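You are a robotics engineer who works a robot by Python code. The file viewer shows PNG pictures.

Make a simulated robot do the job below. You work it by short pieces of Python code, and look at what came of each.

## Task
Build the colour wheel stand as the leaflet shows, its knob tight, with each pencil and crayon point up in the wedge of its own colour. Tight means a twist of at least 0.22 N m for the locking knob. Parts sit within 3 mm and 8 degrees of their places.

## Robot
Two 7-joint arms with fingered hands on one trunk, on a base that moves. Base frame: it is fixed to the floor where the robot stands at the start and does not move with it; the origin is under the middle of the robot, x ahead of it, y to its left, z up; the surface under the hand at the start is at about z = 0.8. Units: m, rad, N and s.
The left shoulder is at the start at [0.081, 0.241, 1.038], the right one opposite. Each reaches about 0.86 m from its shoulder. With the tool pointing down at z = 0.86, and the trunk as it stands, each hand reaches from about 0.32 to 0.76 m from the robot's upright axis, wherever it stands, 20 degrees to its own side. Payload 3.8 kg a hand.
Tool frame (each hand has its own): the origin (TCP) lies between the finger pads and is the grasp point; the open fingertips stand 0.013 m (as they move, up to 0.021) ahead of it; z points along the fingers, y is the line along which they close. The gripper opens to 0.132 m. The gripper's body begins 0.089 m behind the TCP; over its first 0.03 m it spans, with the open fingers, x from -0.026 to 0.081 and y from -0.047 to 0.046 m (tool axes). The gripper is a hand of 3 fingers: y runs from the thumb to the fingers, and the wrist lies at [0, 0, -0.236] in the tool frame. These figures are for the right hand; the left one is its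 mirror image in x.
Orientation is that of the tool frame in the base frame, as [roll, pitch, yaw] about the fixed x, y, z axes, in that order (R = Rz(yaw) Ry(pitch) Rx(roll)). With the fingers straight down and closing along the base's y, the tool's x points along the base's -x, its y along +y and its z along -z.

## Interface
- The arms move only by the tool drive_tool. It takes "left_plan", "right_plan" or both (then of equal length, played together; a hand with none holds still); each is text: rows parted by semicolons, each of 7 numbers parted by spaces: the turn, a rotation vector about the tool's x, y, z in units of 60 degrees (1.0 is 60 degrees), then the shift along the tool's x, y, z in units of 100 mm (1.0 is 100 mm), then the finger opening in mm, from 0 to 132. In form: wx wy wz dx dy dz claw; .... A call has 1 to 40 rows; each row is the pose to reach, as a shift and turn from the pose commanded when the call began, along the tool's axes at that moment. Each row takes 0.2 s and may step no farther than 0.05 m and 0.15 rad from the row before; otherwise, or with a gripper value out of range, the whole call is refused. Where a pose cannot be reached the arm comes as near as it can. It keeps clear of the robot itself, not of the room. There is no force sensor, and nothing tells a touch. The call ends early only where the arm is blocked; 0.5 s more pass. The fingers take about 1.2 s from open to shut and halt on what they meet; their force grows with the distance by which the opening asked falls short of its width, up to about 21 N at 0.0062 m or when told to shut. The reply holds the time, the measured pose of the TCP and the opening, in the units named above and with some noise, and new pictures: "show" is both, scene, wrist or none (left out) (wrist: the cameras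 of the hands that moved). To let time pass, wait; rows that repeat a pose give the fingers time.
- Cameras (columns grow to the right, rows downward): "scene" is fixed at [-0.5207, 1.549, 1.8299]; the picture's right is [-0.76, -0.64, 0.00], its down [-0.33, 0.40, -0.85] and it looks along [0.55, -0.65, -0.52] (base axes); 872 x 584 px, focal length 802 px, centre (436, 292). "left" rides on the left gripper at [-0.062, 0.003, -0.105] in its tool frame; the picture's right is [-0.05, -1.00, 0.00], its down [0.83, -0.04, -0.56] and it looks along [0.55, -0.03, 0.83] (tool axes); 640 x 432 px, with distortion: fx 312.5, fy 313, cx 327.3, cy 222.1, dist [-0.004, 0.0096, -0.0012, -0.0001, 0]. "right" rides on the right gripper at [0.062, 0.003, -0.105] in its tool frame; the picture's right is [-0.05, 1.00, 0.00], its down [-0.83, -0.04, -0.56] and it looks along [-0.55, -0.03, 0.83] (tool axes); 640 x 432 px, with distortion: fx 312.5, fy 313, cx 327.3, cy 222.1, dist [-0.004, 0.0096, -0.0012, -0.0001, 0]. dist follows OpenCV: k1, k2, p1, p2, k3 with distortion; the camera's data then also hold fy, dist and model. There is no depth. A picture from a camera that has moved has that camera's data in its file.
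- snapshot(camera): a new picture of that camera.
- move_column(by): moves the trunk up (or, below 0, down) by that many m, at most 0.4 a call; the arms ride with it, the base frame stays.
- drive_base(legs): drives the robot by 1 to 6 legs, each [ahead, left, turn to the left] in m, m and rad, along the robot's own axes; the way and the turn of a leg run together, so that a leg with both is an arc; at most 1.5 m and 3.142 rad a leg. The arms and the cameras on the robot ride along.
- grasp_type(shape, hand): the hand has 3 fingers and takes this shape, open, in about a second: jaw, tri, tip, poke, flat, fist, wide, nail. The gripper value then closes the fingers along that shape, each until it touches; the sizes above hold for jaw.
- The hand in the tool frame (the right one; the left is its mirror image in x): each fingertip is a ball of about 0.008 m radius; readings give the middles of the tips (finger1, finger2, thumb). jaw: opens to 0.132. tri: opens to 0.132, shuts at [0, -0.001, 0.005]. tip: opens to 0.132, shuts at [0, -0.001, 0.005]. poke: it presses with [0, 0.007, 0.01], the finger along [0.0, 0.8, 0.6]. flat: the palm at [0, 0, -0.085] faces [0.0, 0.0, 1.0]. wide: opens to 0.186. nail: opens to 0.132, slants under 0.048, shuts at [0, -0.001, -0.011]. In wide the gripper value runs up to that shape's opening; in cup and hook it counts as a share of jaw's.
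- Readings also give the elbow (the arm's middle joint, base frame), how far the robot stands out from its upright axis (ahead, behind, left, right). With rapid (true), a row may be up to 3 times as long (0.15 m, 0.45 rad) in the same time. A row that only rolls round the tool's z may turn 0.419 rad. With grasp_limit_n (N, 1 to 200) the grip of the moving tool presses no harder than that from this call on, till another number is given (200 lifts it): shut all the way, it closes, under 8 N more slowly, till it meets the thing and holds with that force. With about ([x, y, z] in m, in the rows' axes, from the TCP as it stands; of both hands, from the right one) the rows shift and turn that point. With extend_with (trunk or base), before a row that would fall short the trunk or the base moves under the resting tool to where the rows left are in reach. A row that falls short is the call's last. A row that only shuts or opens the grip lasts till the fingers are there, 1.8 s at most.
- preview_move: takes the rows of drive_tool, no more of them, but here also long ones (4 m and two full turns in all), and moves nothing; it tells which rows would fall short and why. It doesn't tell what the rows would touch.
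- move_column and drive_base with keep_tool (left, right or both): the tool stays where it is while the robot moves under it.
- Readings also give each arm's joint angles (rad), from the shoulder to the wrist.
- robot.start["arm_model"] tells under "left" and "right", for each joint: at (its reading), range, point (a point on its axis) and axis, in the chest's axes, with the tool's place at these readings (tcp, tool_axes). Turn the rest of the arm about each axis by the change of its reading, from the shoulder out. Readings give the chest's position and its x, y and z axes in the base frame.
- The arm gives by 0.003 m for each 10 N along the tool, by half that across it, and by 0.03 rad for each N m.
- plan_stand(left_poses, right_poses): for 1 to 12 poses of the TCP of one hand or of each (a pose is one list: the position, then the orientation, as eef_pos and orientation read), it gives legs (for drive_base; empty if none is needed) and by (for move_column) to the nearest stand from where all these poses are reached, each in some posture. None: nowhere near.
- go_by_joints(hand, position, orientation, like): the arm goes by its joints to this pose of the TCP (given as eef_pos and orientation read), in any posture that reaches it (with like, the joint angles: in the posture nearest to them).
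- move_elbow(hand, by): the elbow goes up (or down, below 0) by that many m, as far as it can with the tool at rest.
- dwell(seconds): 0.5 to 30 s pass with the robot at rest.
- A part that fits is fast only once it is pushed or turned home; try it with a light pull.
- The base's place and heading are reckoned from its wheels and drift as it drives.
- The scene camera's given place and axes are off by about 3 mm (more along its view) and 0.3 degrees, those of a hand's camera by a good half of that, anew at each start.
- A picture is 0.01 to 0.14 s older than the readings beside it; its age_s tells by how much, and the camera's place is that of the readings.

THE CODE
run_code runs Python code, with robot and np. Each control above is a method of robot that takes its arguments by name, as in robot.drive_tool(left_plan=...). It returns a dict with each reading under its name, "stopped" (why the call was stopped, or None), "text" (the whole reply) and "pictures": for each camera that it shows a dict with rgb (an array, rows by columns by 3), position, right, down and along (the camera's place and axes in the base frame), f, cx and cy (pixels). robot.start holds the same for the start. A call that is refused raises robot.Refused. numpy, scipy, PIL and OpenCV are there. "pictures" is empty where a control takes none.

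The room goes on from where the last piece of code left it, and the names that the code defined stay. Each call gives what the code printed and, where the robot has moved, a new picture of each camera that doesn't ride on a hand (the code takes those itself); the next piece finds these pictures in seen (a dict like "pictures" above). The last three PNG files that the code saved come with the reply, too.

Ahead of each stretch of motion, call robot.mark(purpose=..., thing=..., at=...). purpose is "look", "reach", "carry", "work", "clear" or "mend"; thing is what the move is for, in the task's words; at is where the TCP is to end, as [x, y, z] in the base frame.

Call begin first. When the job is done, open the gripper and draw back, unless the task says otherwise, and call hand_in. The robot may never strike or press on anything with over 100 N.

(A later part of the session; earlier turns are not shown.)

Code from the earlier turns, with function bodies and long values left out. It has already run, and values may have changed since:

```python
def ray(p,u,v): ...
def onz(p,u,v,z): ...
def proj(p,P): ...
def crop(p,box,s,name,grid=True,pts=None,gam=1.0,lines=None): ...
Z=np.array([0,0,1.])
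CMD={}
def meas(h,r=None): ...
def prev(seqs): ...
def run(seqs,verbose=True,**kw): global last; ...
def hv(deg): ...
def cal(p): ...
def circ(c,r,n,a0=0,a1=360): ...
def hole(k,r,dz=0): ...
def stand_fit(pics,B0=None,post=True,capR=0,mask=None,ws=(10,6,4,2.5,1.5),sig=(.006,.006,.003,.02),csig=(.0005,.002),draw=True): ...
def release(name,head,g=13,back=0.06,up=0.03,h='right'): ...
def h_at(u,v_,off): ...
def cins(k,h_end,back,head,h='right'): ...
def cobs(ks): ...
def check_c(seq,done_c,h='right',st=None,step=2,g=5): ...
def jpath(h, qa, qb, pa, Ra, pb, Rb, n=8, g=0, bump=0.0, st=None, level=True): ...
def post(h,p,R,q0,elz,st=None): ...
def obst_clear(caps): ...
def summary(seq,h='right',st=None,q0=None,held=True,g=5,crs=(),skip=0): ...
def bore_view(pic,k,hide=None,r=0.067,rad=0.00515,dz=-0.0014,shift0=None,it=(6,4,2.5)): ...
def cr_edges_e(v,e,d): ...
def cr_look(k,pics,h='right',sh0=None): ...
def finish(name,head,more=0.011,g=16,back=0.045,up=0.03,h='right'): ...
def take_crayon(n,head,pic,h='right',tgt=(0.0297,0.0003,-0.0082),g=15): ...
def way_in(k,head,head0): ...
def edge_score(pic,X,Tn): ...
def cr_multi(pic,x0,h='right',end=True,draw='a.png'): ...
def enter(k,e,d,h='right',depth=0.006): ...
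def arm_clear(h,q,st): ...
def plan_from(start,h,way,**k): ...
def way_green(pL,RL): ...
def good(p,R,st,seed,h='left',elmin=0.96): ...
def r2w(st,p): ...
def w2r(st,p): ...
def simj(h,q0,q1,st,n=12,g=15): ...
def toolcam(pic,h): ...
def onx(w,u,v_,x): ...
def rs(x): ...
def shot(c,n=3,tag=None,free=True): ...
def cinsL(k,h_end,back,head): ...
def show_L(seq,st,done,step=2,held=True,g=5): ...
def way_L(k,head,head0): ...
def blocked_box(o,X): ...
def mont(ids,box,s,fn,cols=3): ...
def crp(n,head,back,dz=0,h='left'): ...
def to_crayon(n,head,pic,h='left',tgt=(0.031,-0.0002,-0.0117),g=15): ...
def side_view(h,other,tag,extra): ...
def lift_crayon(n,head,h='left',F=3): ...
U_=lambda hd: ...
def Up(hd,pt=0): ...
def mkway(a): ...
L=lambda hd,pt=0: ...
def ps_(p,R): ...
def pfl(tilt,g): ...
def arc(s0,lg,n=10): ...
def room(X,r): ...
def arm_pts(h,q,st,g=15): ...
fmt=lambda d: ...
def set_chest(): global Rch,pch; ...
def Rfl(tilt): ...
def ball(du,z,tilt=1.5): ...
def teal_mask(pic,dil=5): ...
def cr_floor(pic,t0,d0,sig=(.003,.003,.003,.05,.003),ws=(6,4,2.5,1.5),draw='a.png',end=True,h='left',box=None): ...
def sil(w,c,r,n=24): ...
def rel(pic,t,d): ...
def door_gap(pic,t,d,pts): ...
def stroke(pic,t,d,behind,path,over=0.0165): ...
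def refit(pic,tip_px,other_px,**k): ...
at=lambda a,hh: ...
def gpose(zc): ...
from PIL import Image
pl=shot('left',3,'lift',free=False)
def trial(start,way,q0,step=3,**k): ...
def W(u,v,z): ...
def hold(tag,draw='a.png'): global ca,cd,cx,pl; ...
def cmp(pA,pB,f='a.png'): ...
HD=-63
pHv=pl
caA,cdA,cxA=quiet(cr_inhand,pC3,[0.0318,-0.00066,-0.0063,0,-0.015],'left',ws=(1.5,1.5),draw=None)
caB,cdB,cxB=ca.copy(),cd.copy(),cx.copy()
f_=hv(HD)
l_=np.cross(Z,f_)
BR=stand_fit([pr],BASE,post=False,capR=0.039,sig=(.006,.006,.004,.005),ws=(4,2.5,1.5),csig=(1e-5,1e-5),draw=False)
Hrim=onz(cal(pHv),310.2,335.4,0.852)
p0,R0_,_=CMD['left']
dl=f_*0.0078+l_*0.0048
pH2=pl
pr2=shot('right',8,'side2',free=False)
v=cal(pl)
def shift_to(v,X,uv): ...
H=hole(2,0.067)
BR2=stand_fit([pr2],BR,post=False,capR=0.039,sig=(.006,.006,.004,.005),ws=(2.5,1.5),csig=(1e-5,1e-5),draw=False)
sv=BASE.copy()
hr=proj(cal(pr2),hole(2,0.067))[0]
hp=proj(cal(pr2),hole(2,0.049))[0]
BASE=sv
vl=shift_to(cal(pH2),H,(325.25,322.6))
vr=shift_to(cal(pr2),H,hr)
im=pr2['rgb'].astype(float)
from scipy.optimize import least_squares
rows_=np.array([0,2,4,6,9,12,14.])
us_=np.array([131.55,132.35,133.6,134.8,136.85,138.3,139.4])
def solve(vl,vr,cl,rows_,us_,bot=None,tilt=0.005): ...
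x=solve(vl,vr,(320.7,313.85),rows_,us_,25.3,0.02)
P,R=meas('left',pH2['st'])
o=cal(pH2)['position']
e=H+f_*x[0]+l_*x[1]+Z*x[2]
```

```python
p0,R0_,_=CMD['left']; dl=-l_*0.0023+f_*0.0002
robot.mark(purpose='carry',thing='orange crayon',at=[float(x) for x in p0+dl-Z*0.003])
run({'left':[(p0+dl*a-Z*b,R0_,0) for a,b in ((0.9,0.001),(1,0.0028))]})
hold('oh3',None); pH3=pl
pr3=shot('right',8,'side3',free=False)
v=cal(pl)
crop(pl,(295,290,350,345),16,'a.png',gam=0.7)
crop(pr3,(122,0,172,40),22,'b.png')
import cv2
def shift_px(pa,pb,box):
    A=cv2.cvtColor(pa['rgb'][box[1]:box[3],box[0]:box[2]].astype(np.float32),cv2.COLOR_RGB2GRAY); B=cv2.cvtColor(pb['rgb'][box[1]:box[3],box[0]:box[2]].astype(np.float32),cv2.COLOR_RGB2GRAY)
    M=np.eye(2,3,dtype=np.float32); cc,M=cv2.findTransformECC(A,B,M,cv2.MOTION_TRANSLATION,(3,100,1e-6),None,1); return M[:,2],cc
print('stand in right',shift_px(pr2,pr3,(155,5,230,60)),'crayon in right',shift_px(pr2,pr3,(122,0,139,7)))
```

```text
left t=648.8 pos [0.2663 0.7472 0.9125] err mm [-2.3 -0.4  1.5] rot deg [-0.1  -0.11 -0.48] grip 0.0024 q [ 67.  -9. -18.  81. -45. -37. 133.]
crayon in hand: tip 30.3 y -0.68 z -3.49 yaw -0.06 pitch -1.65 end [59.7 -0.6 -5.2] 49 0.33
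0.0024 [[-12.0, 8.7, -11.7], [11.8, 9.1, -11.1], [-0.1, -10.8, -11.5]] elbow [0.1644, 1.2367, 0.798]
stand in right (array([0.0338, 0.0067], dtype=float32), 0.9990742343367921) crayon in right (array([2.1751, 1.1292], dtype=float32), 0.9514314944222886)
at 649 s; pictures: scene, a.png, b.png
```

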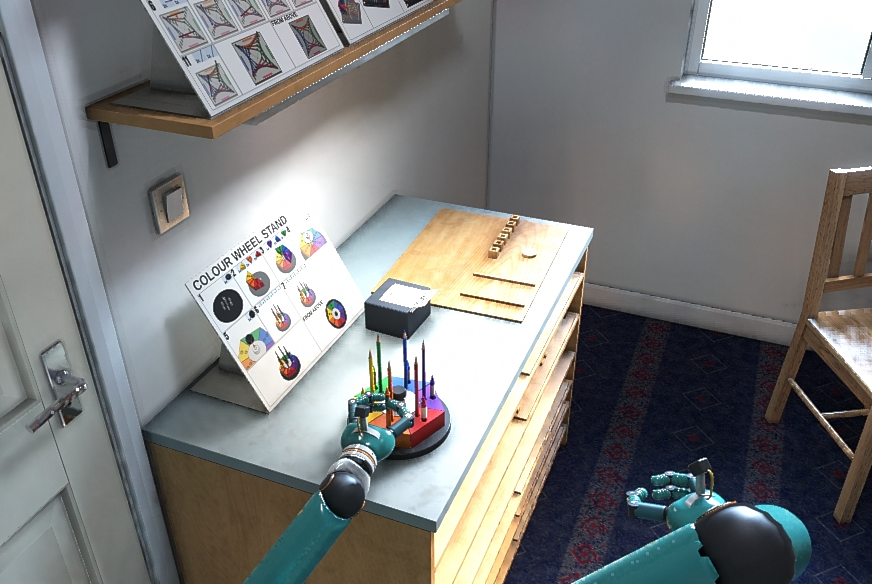

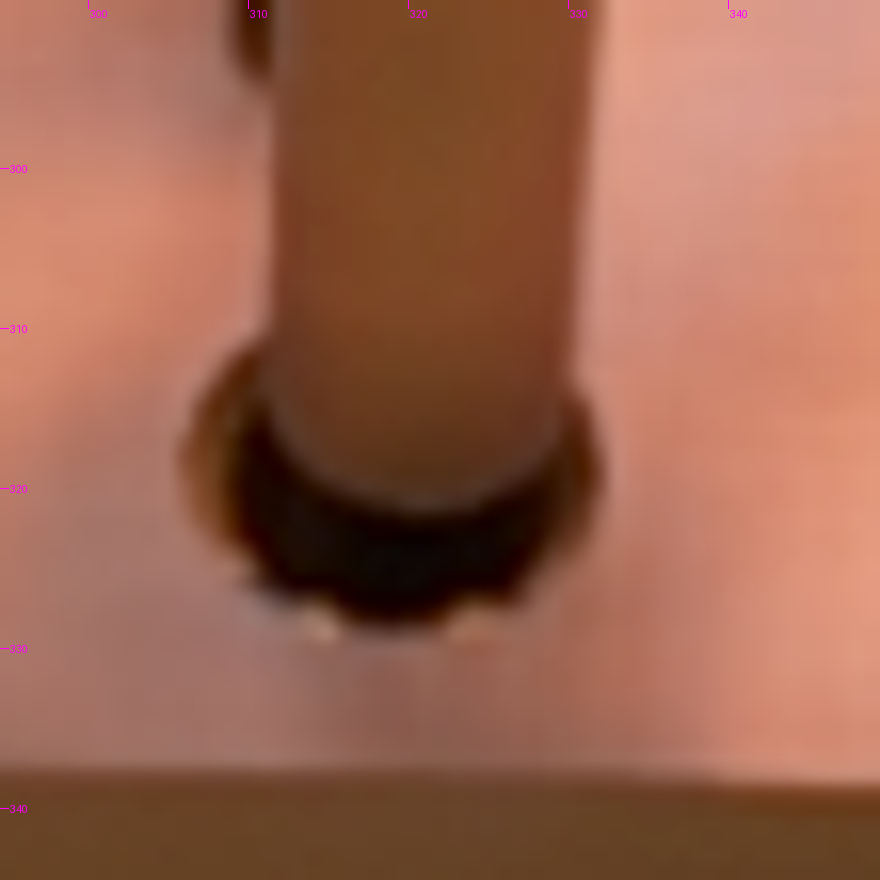

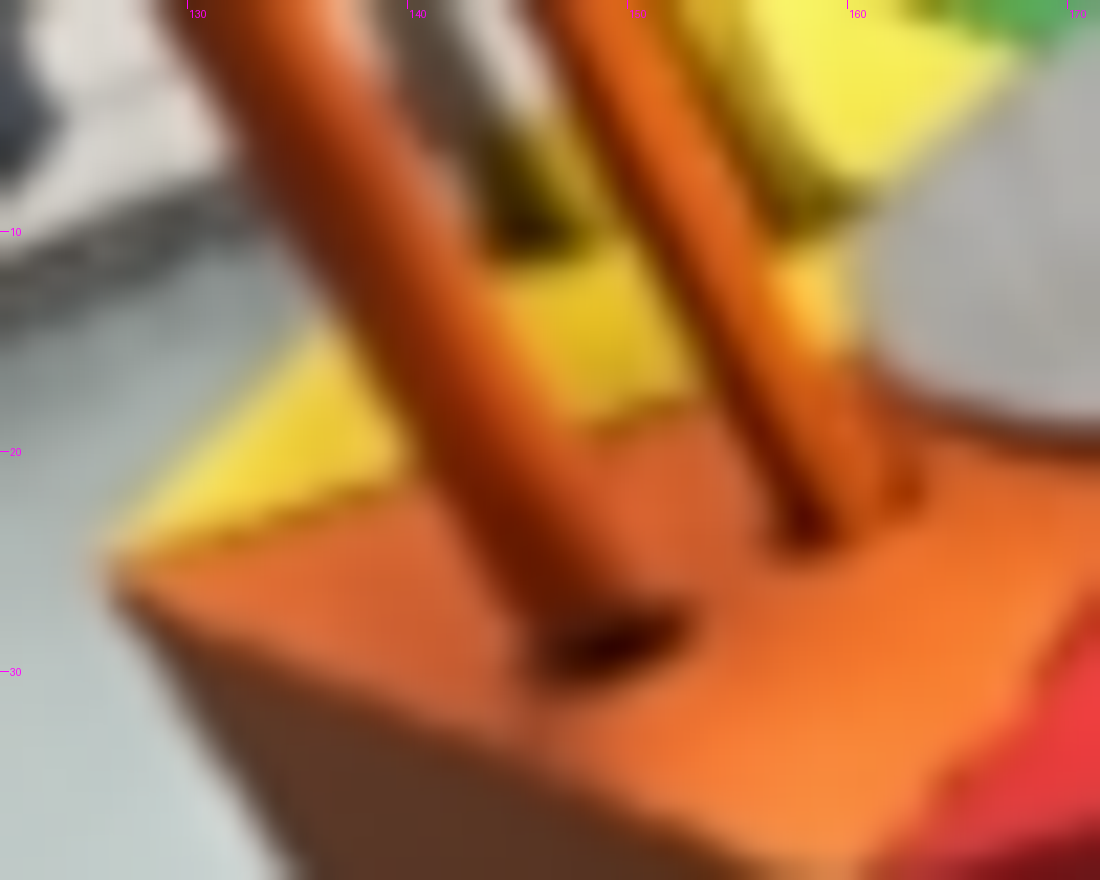

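```python
im=pr3['rgb'].astype(float); im2=pr2['rgb'].astype(float)
def ledge(im,row,u0,u1,ch=2):
    y=im[row,u0:u1,ch]; m=(y[0]+y.min())/2; j=np.argmax(y<m); return u0+j-1+(y[j-1]-m)/(y[j-1]-y[j])
ds=[]
for row in (0,1,2,3,4,5,6,12,13,14):
    c=int(125+row*0.573); a=ledge(im2,row,c,c+7); b=ledge(im,row,c+1,c+9); ds.append(b-a)
print(np.round(ds,2)); du=np.median(ds)
vl=shift_to(cal(pH3),H,(319.1,318.7)); vr=shift_to(cal(pr3),H,hr+[0.03,0.0])
x=solve(vl,vr,(320.7,313.85),rows_,us_+du)
P,R=meas('left',pH3['st']); o=cal(pH3)['position']
for nm,a_ in (('A',caA),):
    e=P+R@a_; rng=np.linalg.norm(e-o); oo,dd=ray(vl,320.7,313.85); dd=dd/np.linalg.norm(dd); q=oo+dd*rng-H; print(nm,'range %.4f'%rng,'fwd %.2f left %.2f up %.2f'%(q@f_*1e3,q@l_*1e3,q[2]*1e3))
```

```text
[1.23 1.24 1.36 1.5  1.36 1.33 1.2  1.4  1.38 1.18]
fwd -0.23 left -0.63 up 3.69 [-0.05  0.02] [ 0.  -0.  -0.1  0.9  0.5  0.2 -1.  -0.3 -0.2 -0.2  0.1]
A range 0.1558 fwd 1.28 left -0.69 up 1.95
at 649 s; pictures: none, as the robot has not moved
```

```python
p0,R0_,_=CMD['left']; dl=l_*0.0006-f_*0.0002
robot.mark(purpose='carry',thing='orange crayon',at=[float(x) for x in p0+dl-Z*0.02])
run({'left':[(p0+dl-Z*b,R0_,0) for b in (0.001,0.0025,0.004,0.006,0.009)]})
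hold('oin',None)
pr4=shot('right',4,'side4',free=False)
cmp(pH3,pl)
crop(pr4,(122,0,172,40),22,'b.png')
```

```text
left t=650.2 pos [0.2658 0.7472 0.9035] err mm [-3.2 -0.8  1.5] rot deg [-0.19 -0.19 -0.43] grip 0.0019 q [ 67.  -9. -19.  81. -47. -37. 135.]
crayon in hand: tip 31.5 y -0.82 z -6.67 yaw -0.07 pitch -0.31 end [58.5 -0.7 -7. ] 50 0.69
0.0019 [[-12.8, 8.7, -10.9], [11.7, 7.7, -10.6], [-0.1, -10.8, -11.5]] elbow [0.1635, 1.2402, 0.7959]
at 650 s; pictures: scene, a.png, b.png
```

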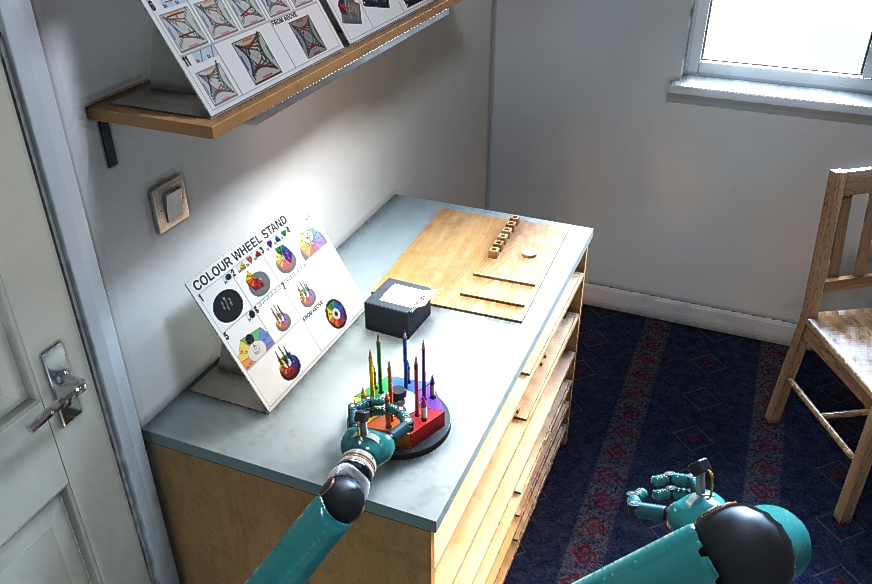

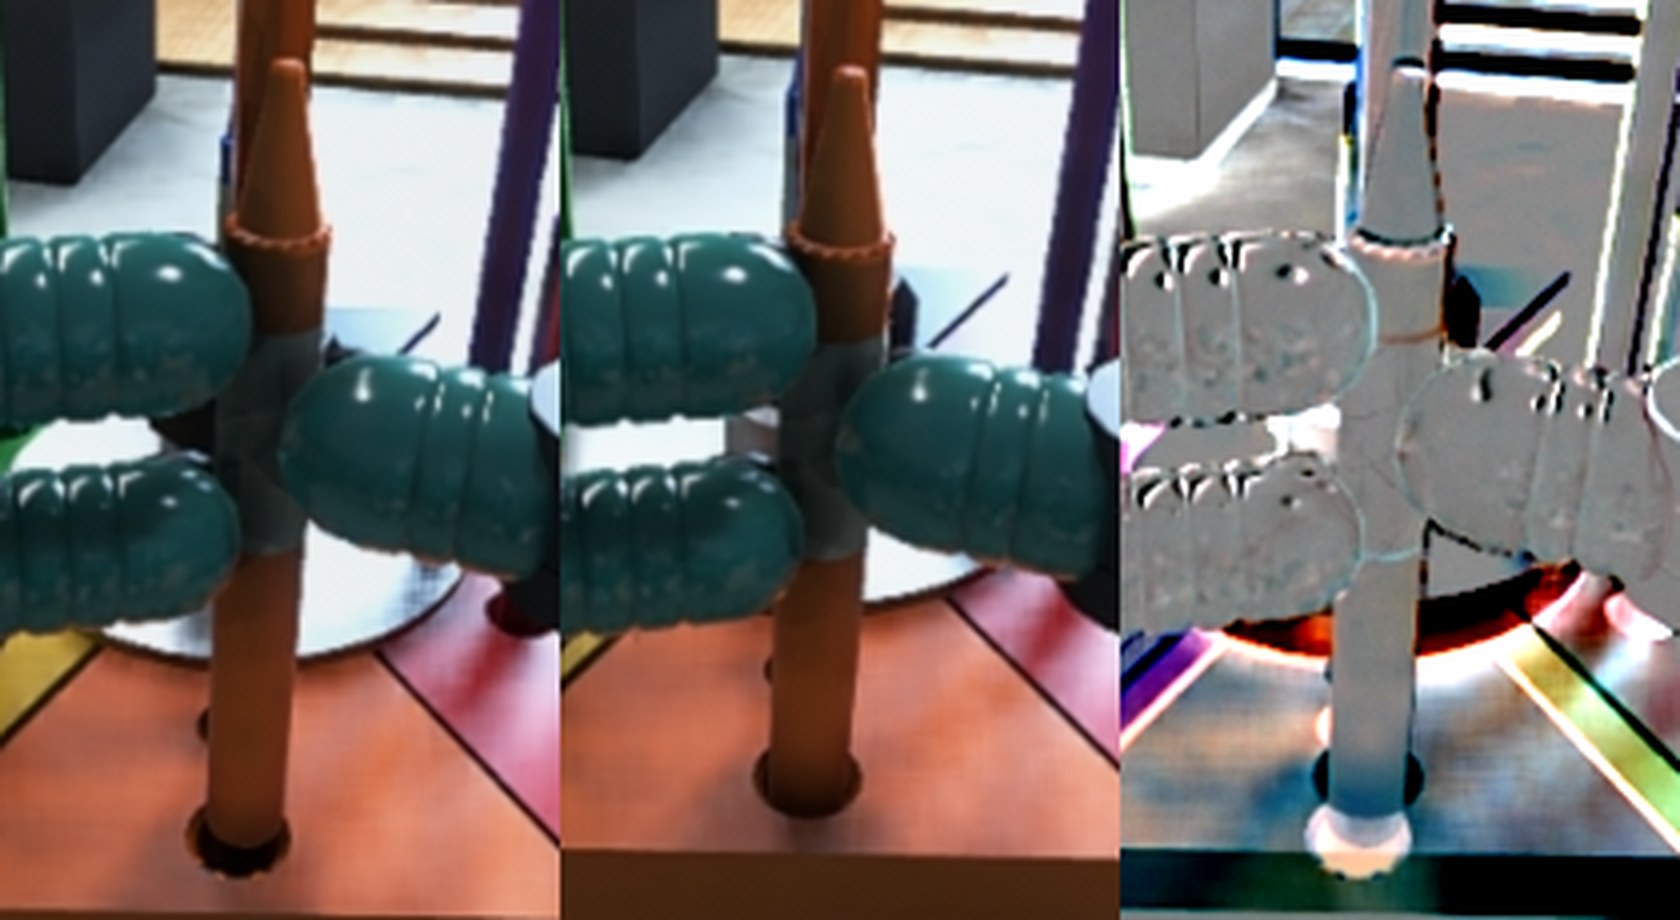

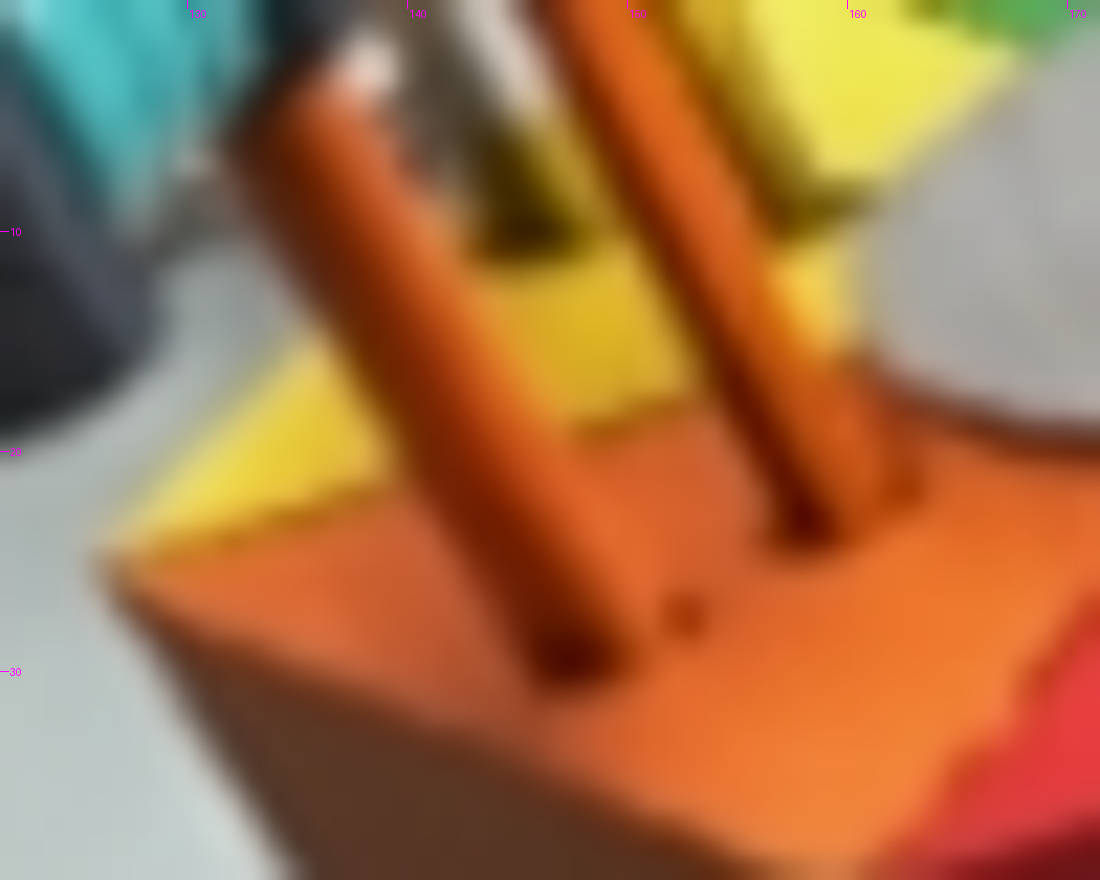

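```python
p0,R0_,_=CMD['left']
robot.mark(purpose='carry',thing='orange crayon',at=[float(x) for x in p0-Z*0.011])
run({'left':[(p0+f_*0.0005-Z*b,R0_,0) for b in (0.003,0.007,0.011)]},verbose=False)
release('orange crayon',HD,g=16,back=0.09,up=0.05,h='left')
pl=shot('left',4,'done1',free=False)
Image.fromarray(pl['rgb']).resize((1280,864),Image.LANCZOS).save('a.png')
ps=shot('scene',6,'done1')
crop(ps,(330,315,470,470),7,'b.png')
```

```text
left t=653.6 pos [0.2265 0.8283 0.9427] err mm [-1.9  0.6  1.7] rot deg [-0.08 -0.15 -0.54] grip 0.0144 q [ 57.  -9. -26. 105. -41. -50. 122.]
at 654 s; pictures: scene, a.png, b.png
```

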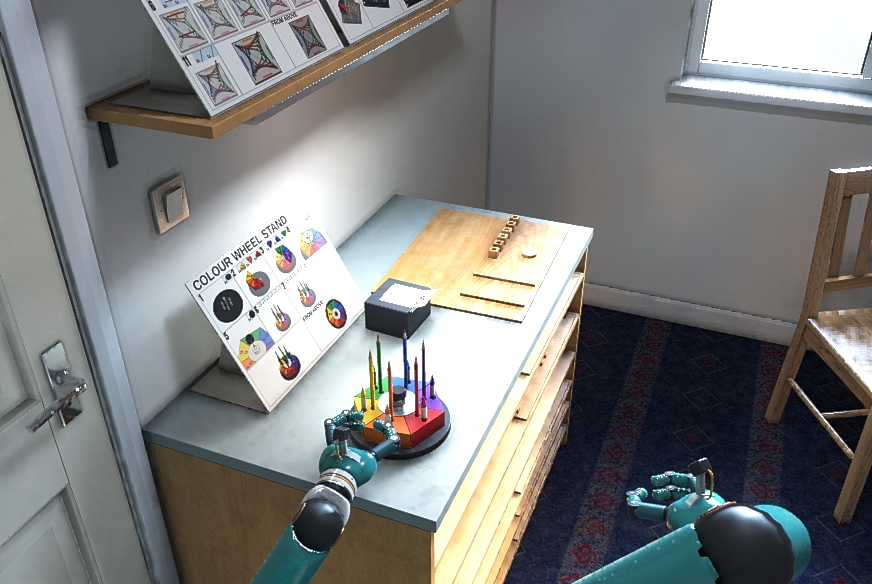

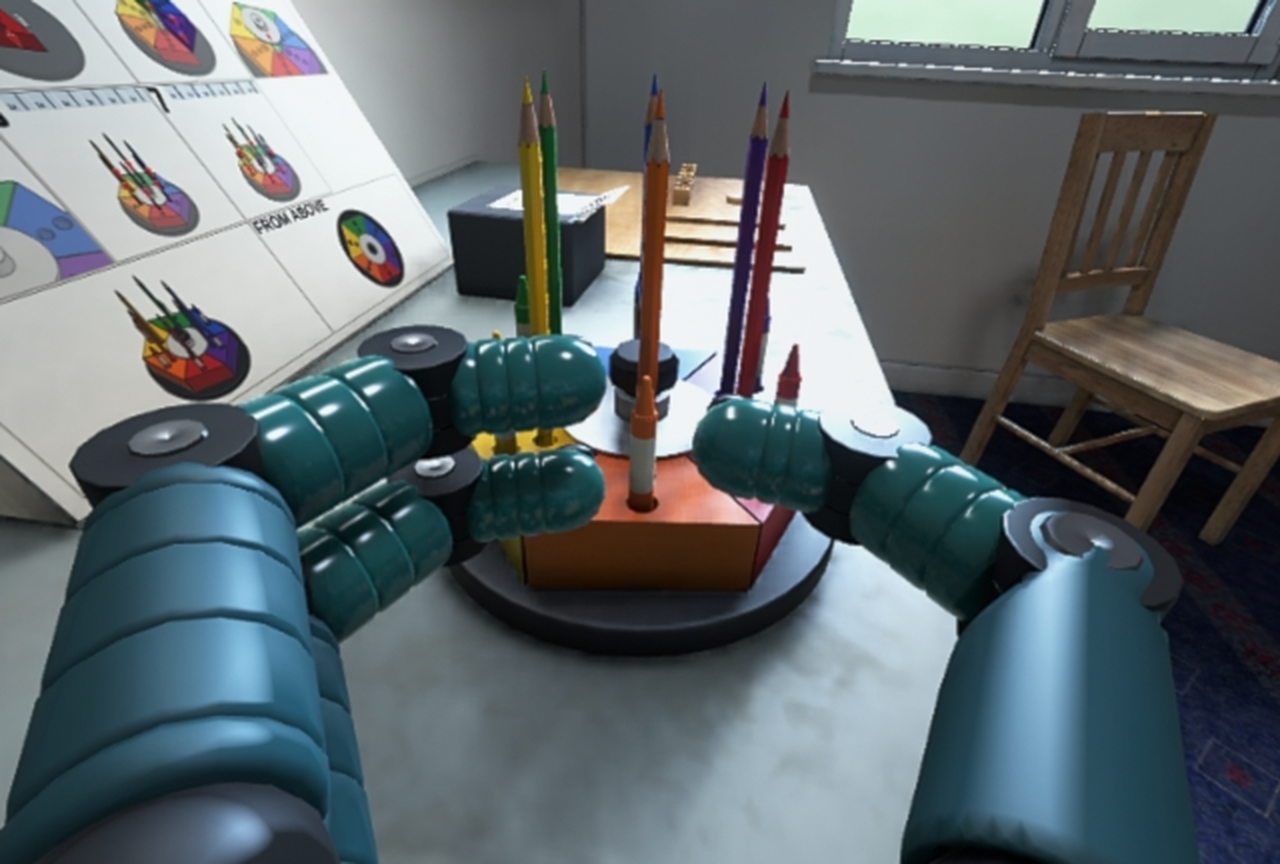

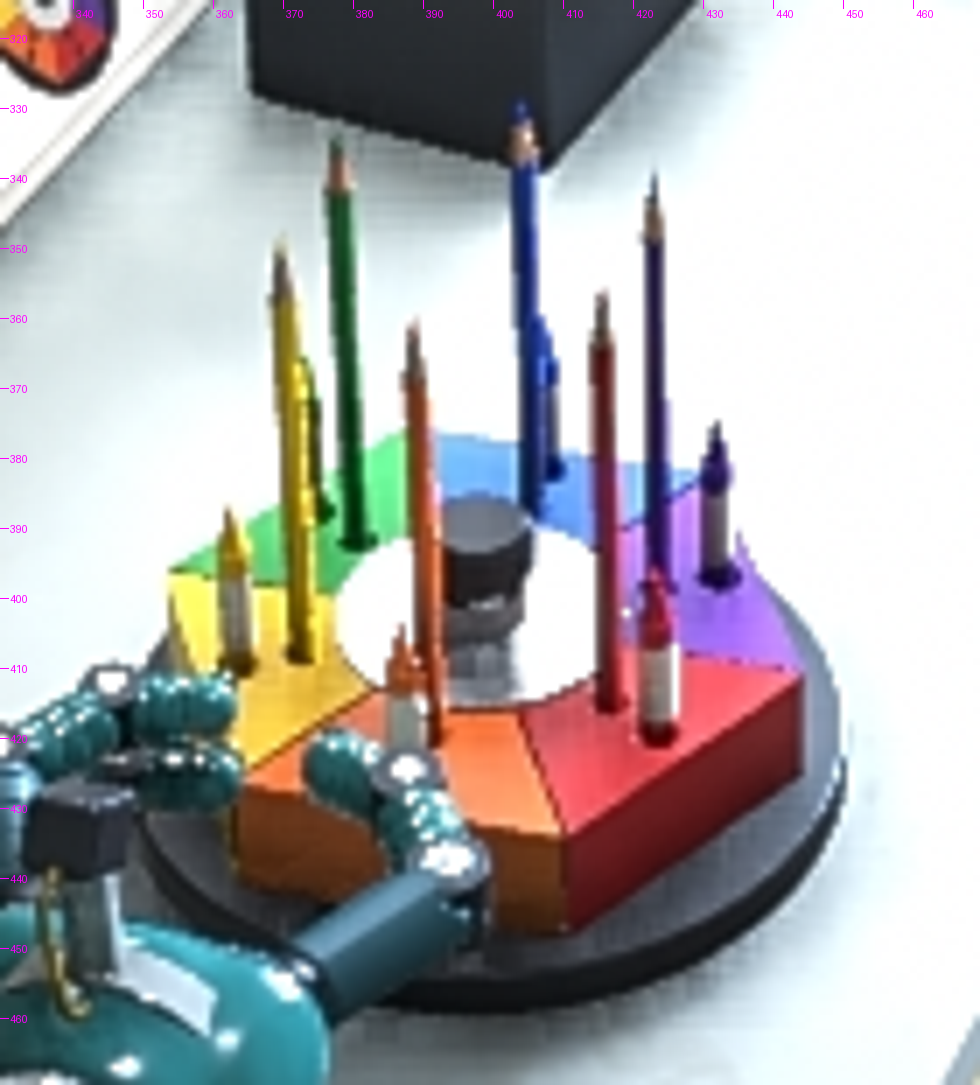

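```python
p0,R0_,_=CMD['left']; pr_,Rr_,gr_=CMD['right']
pE=p0-hv(HD)*0.09+Z*0.03
seq={'left':[(p0+(pE-p0)*s,R0_,g) for s,g in ((0.12,30),(0.35,55),(0.62,80),(0.86,105),(1,132))],
     'right':[(pr_,Rr_,g) for g in (30,55,80,105,132)]}
r=prev(seq)
if 'every row' in r['text']:
    robot.mark(purpose='clear',thing='colour wheel stand',at=[float(x) for x in pE])
    run(seq,grasp_limit_n=200)
pl=shot('left',6,'final',free=False); ps=shot('scene',8,'final')
sv=BASE.copy()
BLf=stand_fit([pl],BASE,post=False,capR=0.039,sig=(.003,.003,.002,.01),ws=(4,2.5,1.5),draw=False)
BSf=stand_fit([ps],BASE,post=False,capR=0.039,sig=(.02,.02,.004,.03),ws=(10,6,4,2.5,1.5),csig=(1e-5,1e-5),draw=False)
def tips(B):
    global BASE
    s=BASE.copy(); BASE=np.array(B); T=[hole(k,0.067,0.054) for k in range(6)]+[hole(k,0.049,0.1425) for k in range(6)]; BASE=s; return np.array(T)
crop(pl,(240,30,420,290),4.5,'a.png',pts=proj(cal(pl),tips(BLf)),gam=0.8)
crop(ps,(335,318,465,465),7.5,'b.png',pts=proj(cal(ps),tips(BSf)))
```

```text
rows 5 | every row is in reach
left fingertips at the last pose, as now bent (base frame): [[0.194, 0.924, 0.984], [0.194, 0.924, 0.96], [0.165, 0.911, 0.972]]
right fingertips at the last pose, as now bent (base frame): [[-0.209, 0.654, 0.953], [-0.216, 0.659, 0.93], [-0.202, 0.686, 0.944]]
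left t=655.3 pos [0.184  0.9068 0.9725] err mm [-3.5 -1.1  1.5] rot deg [-0.09 -0.14 -0.6 ] grip 0.1215 q [ 48. -10. -35. 123. -43. -61. 115.]
right t=655.3 pos [-0.1973  0.6675  0.938 ] err mm [0.5 0.2 0.7] rot deg [-0.03 -0.05  0.  ] grip 0.1177 q [ 43. 134. -69. 102.  54.  53. 142.]
stand [0.2936 0.6938 0.8149] yaw -2.86 419 0.65 0.27 cam [[-0.      0.      0.      0.0014 -0.0004  0.0009]]
stand [0.2985 0.6922 0.8152] yaw -3.76 434 0.53 0.28 cam [[-0.  0.  0.  0. -0.  0.]]
at 655 s; pictures: scene, a.png, b.png
```

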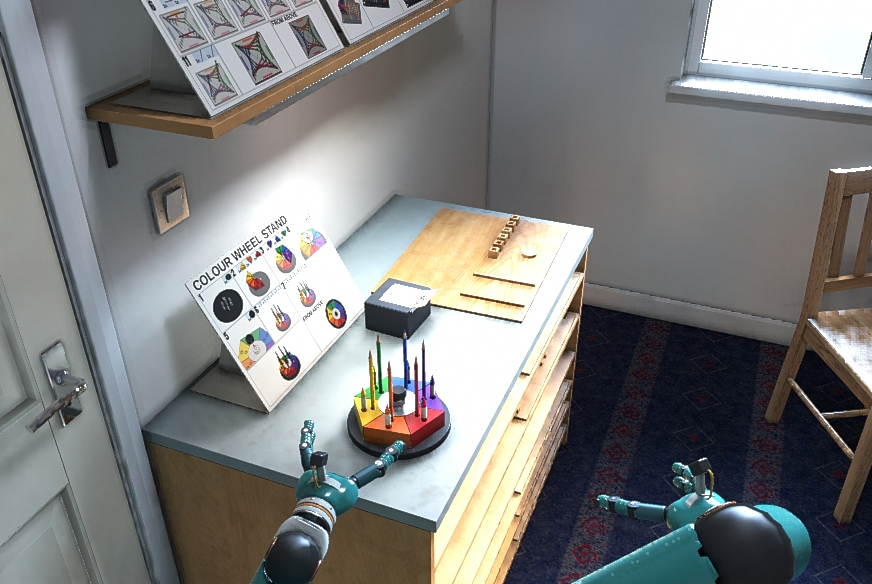

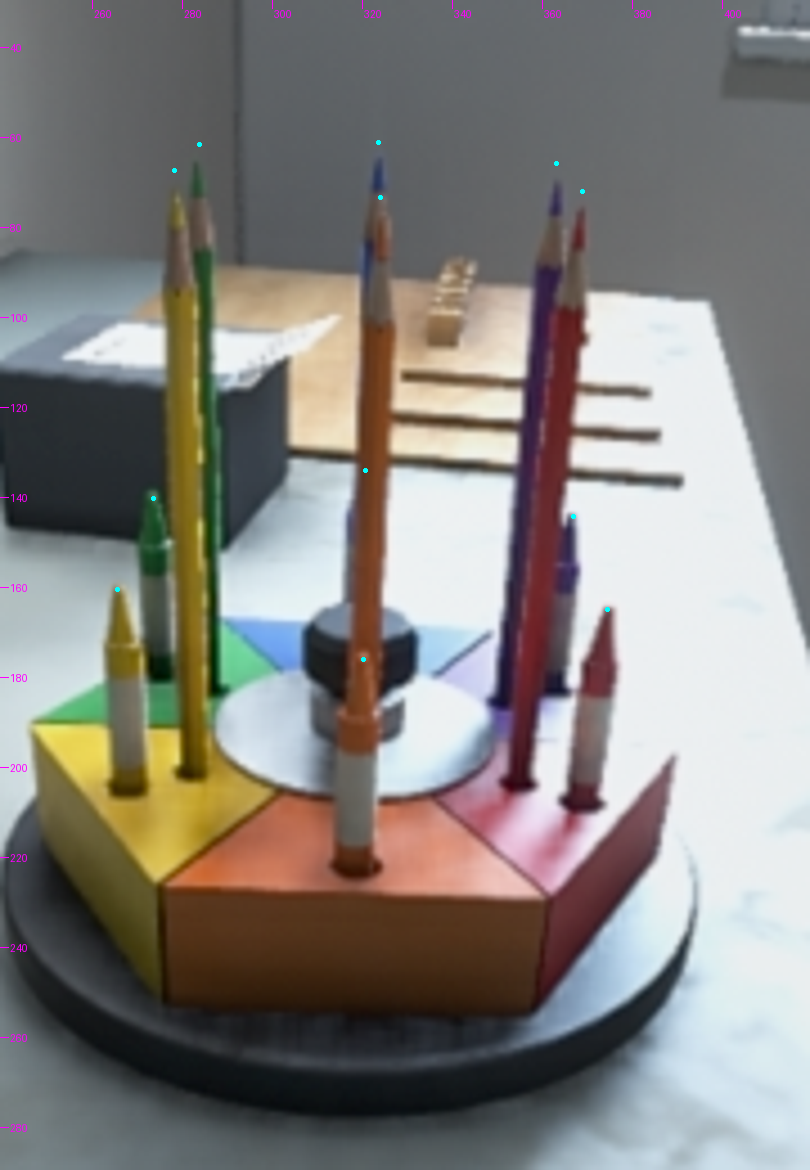

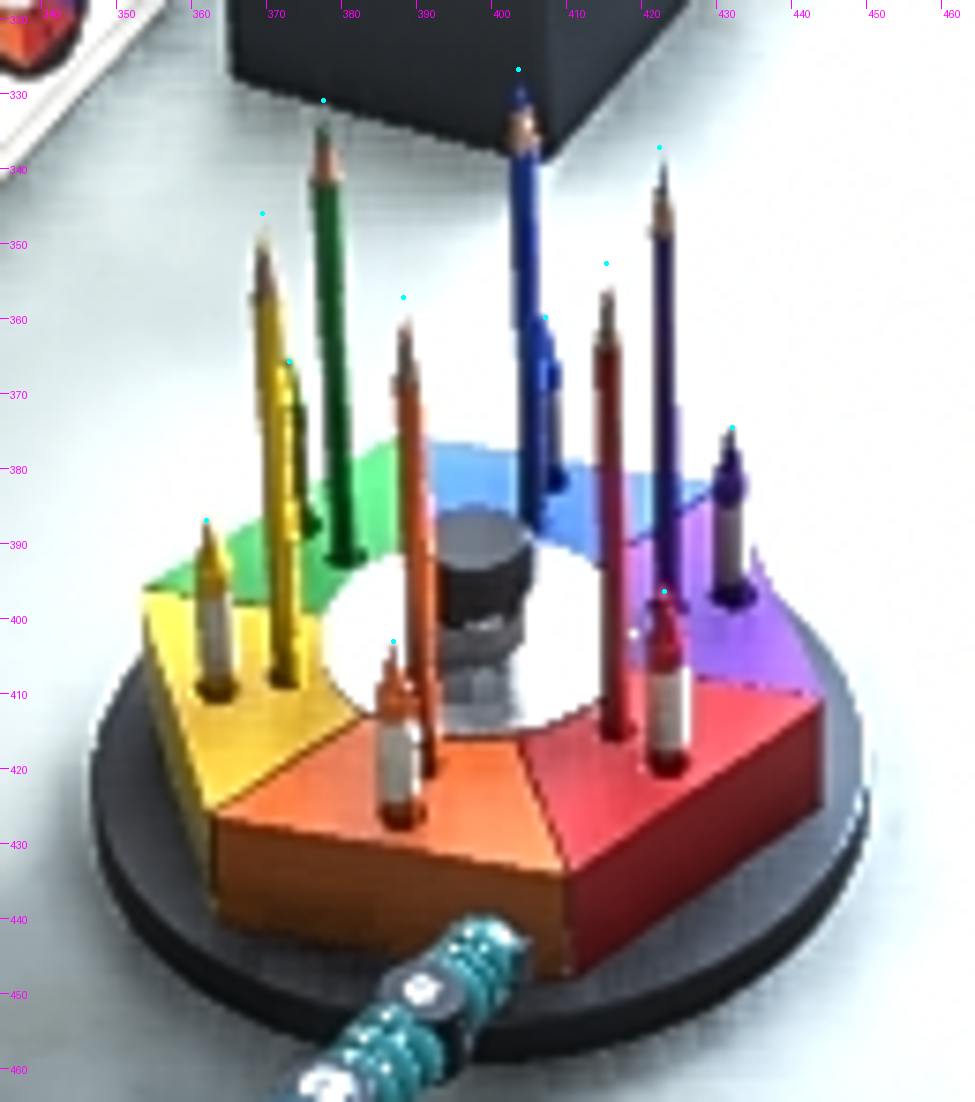

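```python
s0=robot.start['pictures']['scene']['rgb']; s1=ps['rgb']
box=(130,170,620,540)
A=Image.fromarray(s0).crop(box).resize((980,740),Image.LANCZOS); B=Image.fromarray(np.clip(s1,0,255).astype(np.uint8)).crop(box).resize((980,740),Image.LANCZOS)
Image.fromarray(np.hstack([np.array(A),np.array(B)])).save('a.png')
Image.fromarray(np.clip(np.abs(s0.astype(float)-s1.astype(float))*2,0,255).astype(np.uint8)).save('b.png')
Image.fromarray(pl['rgb']).resize((1280,864),Image.LANCZOS).save('c.png')
```

```text
at 655 s; pictures: a.png, b.png, c.png
```

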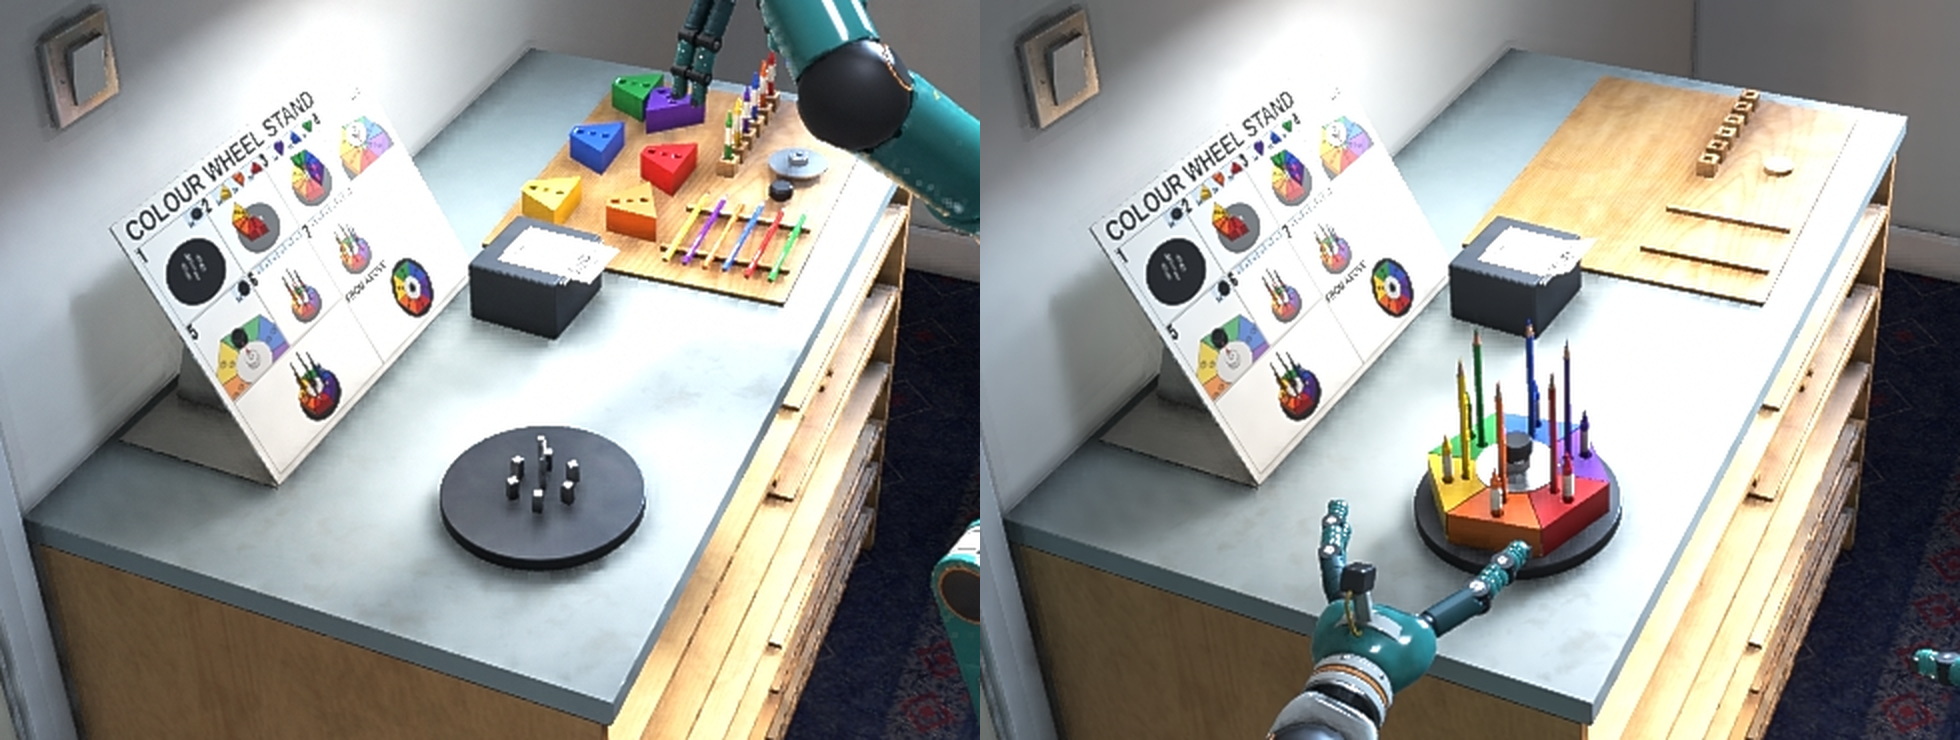

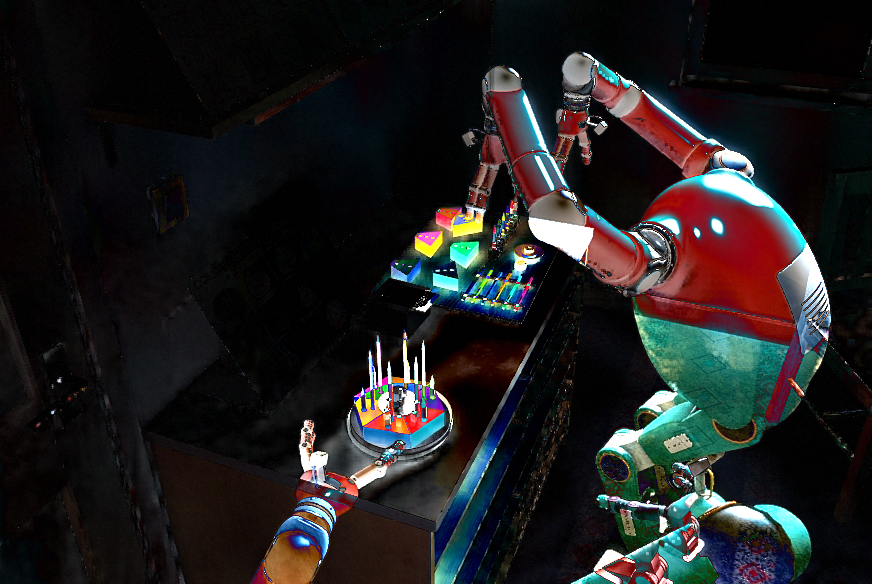

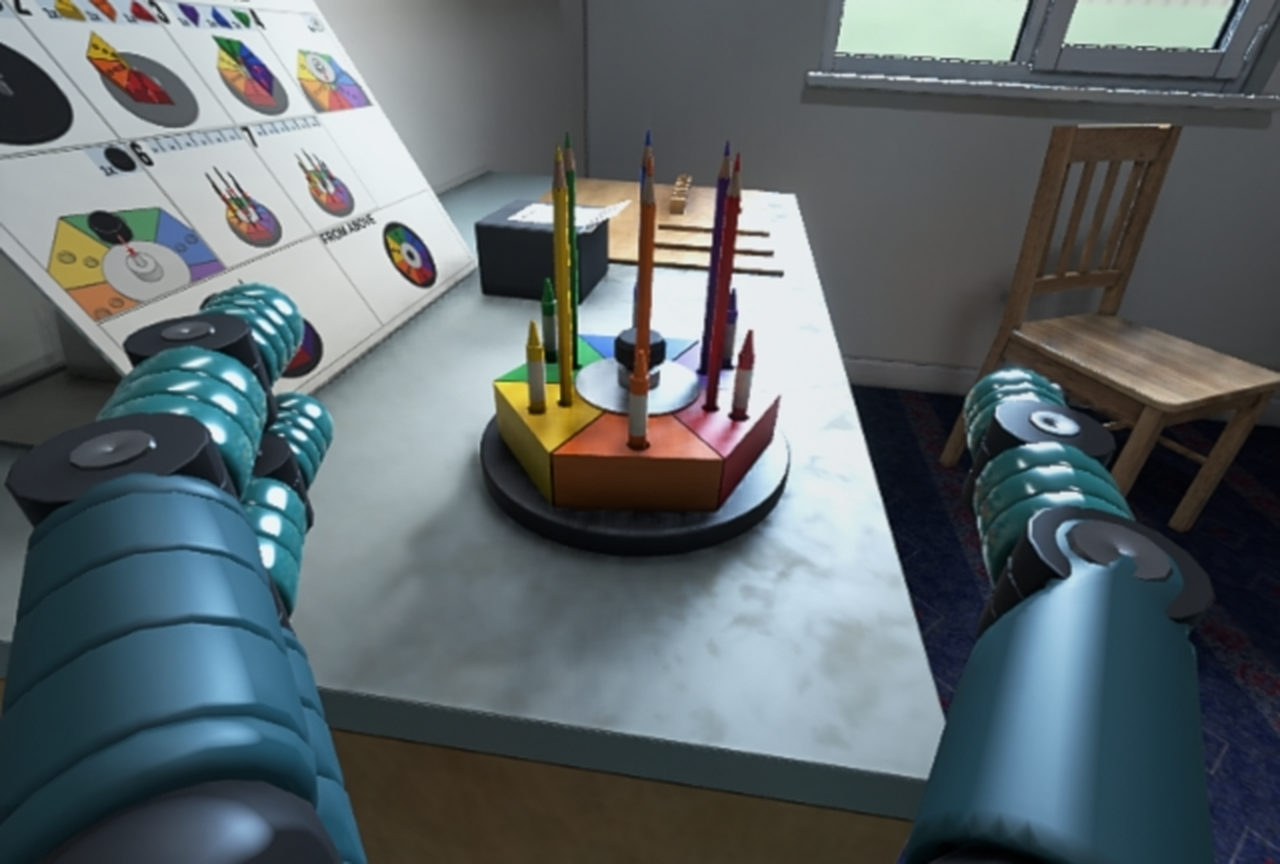

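Request:
hand_in()

```text
Handed in.
```

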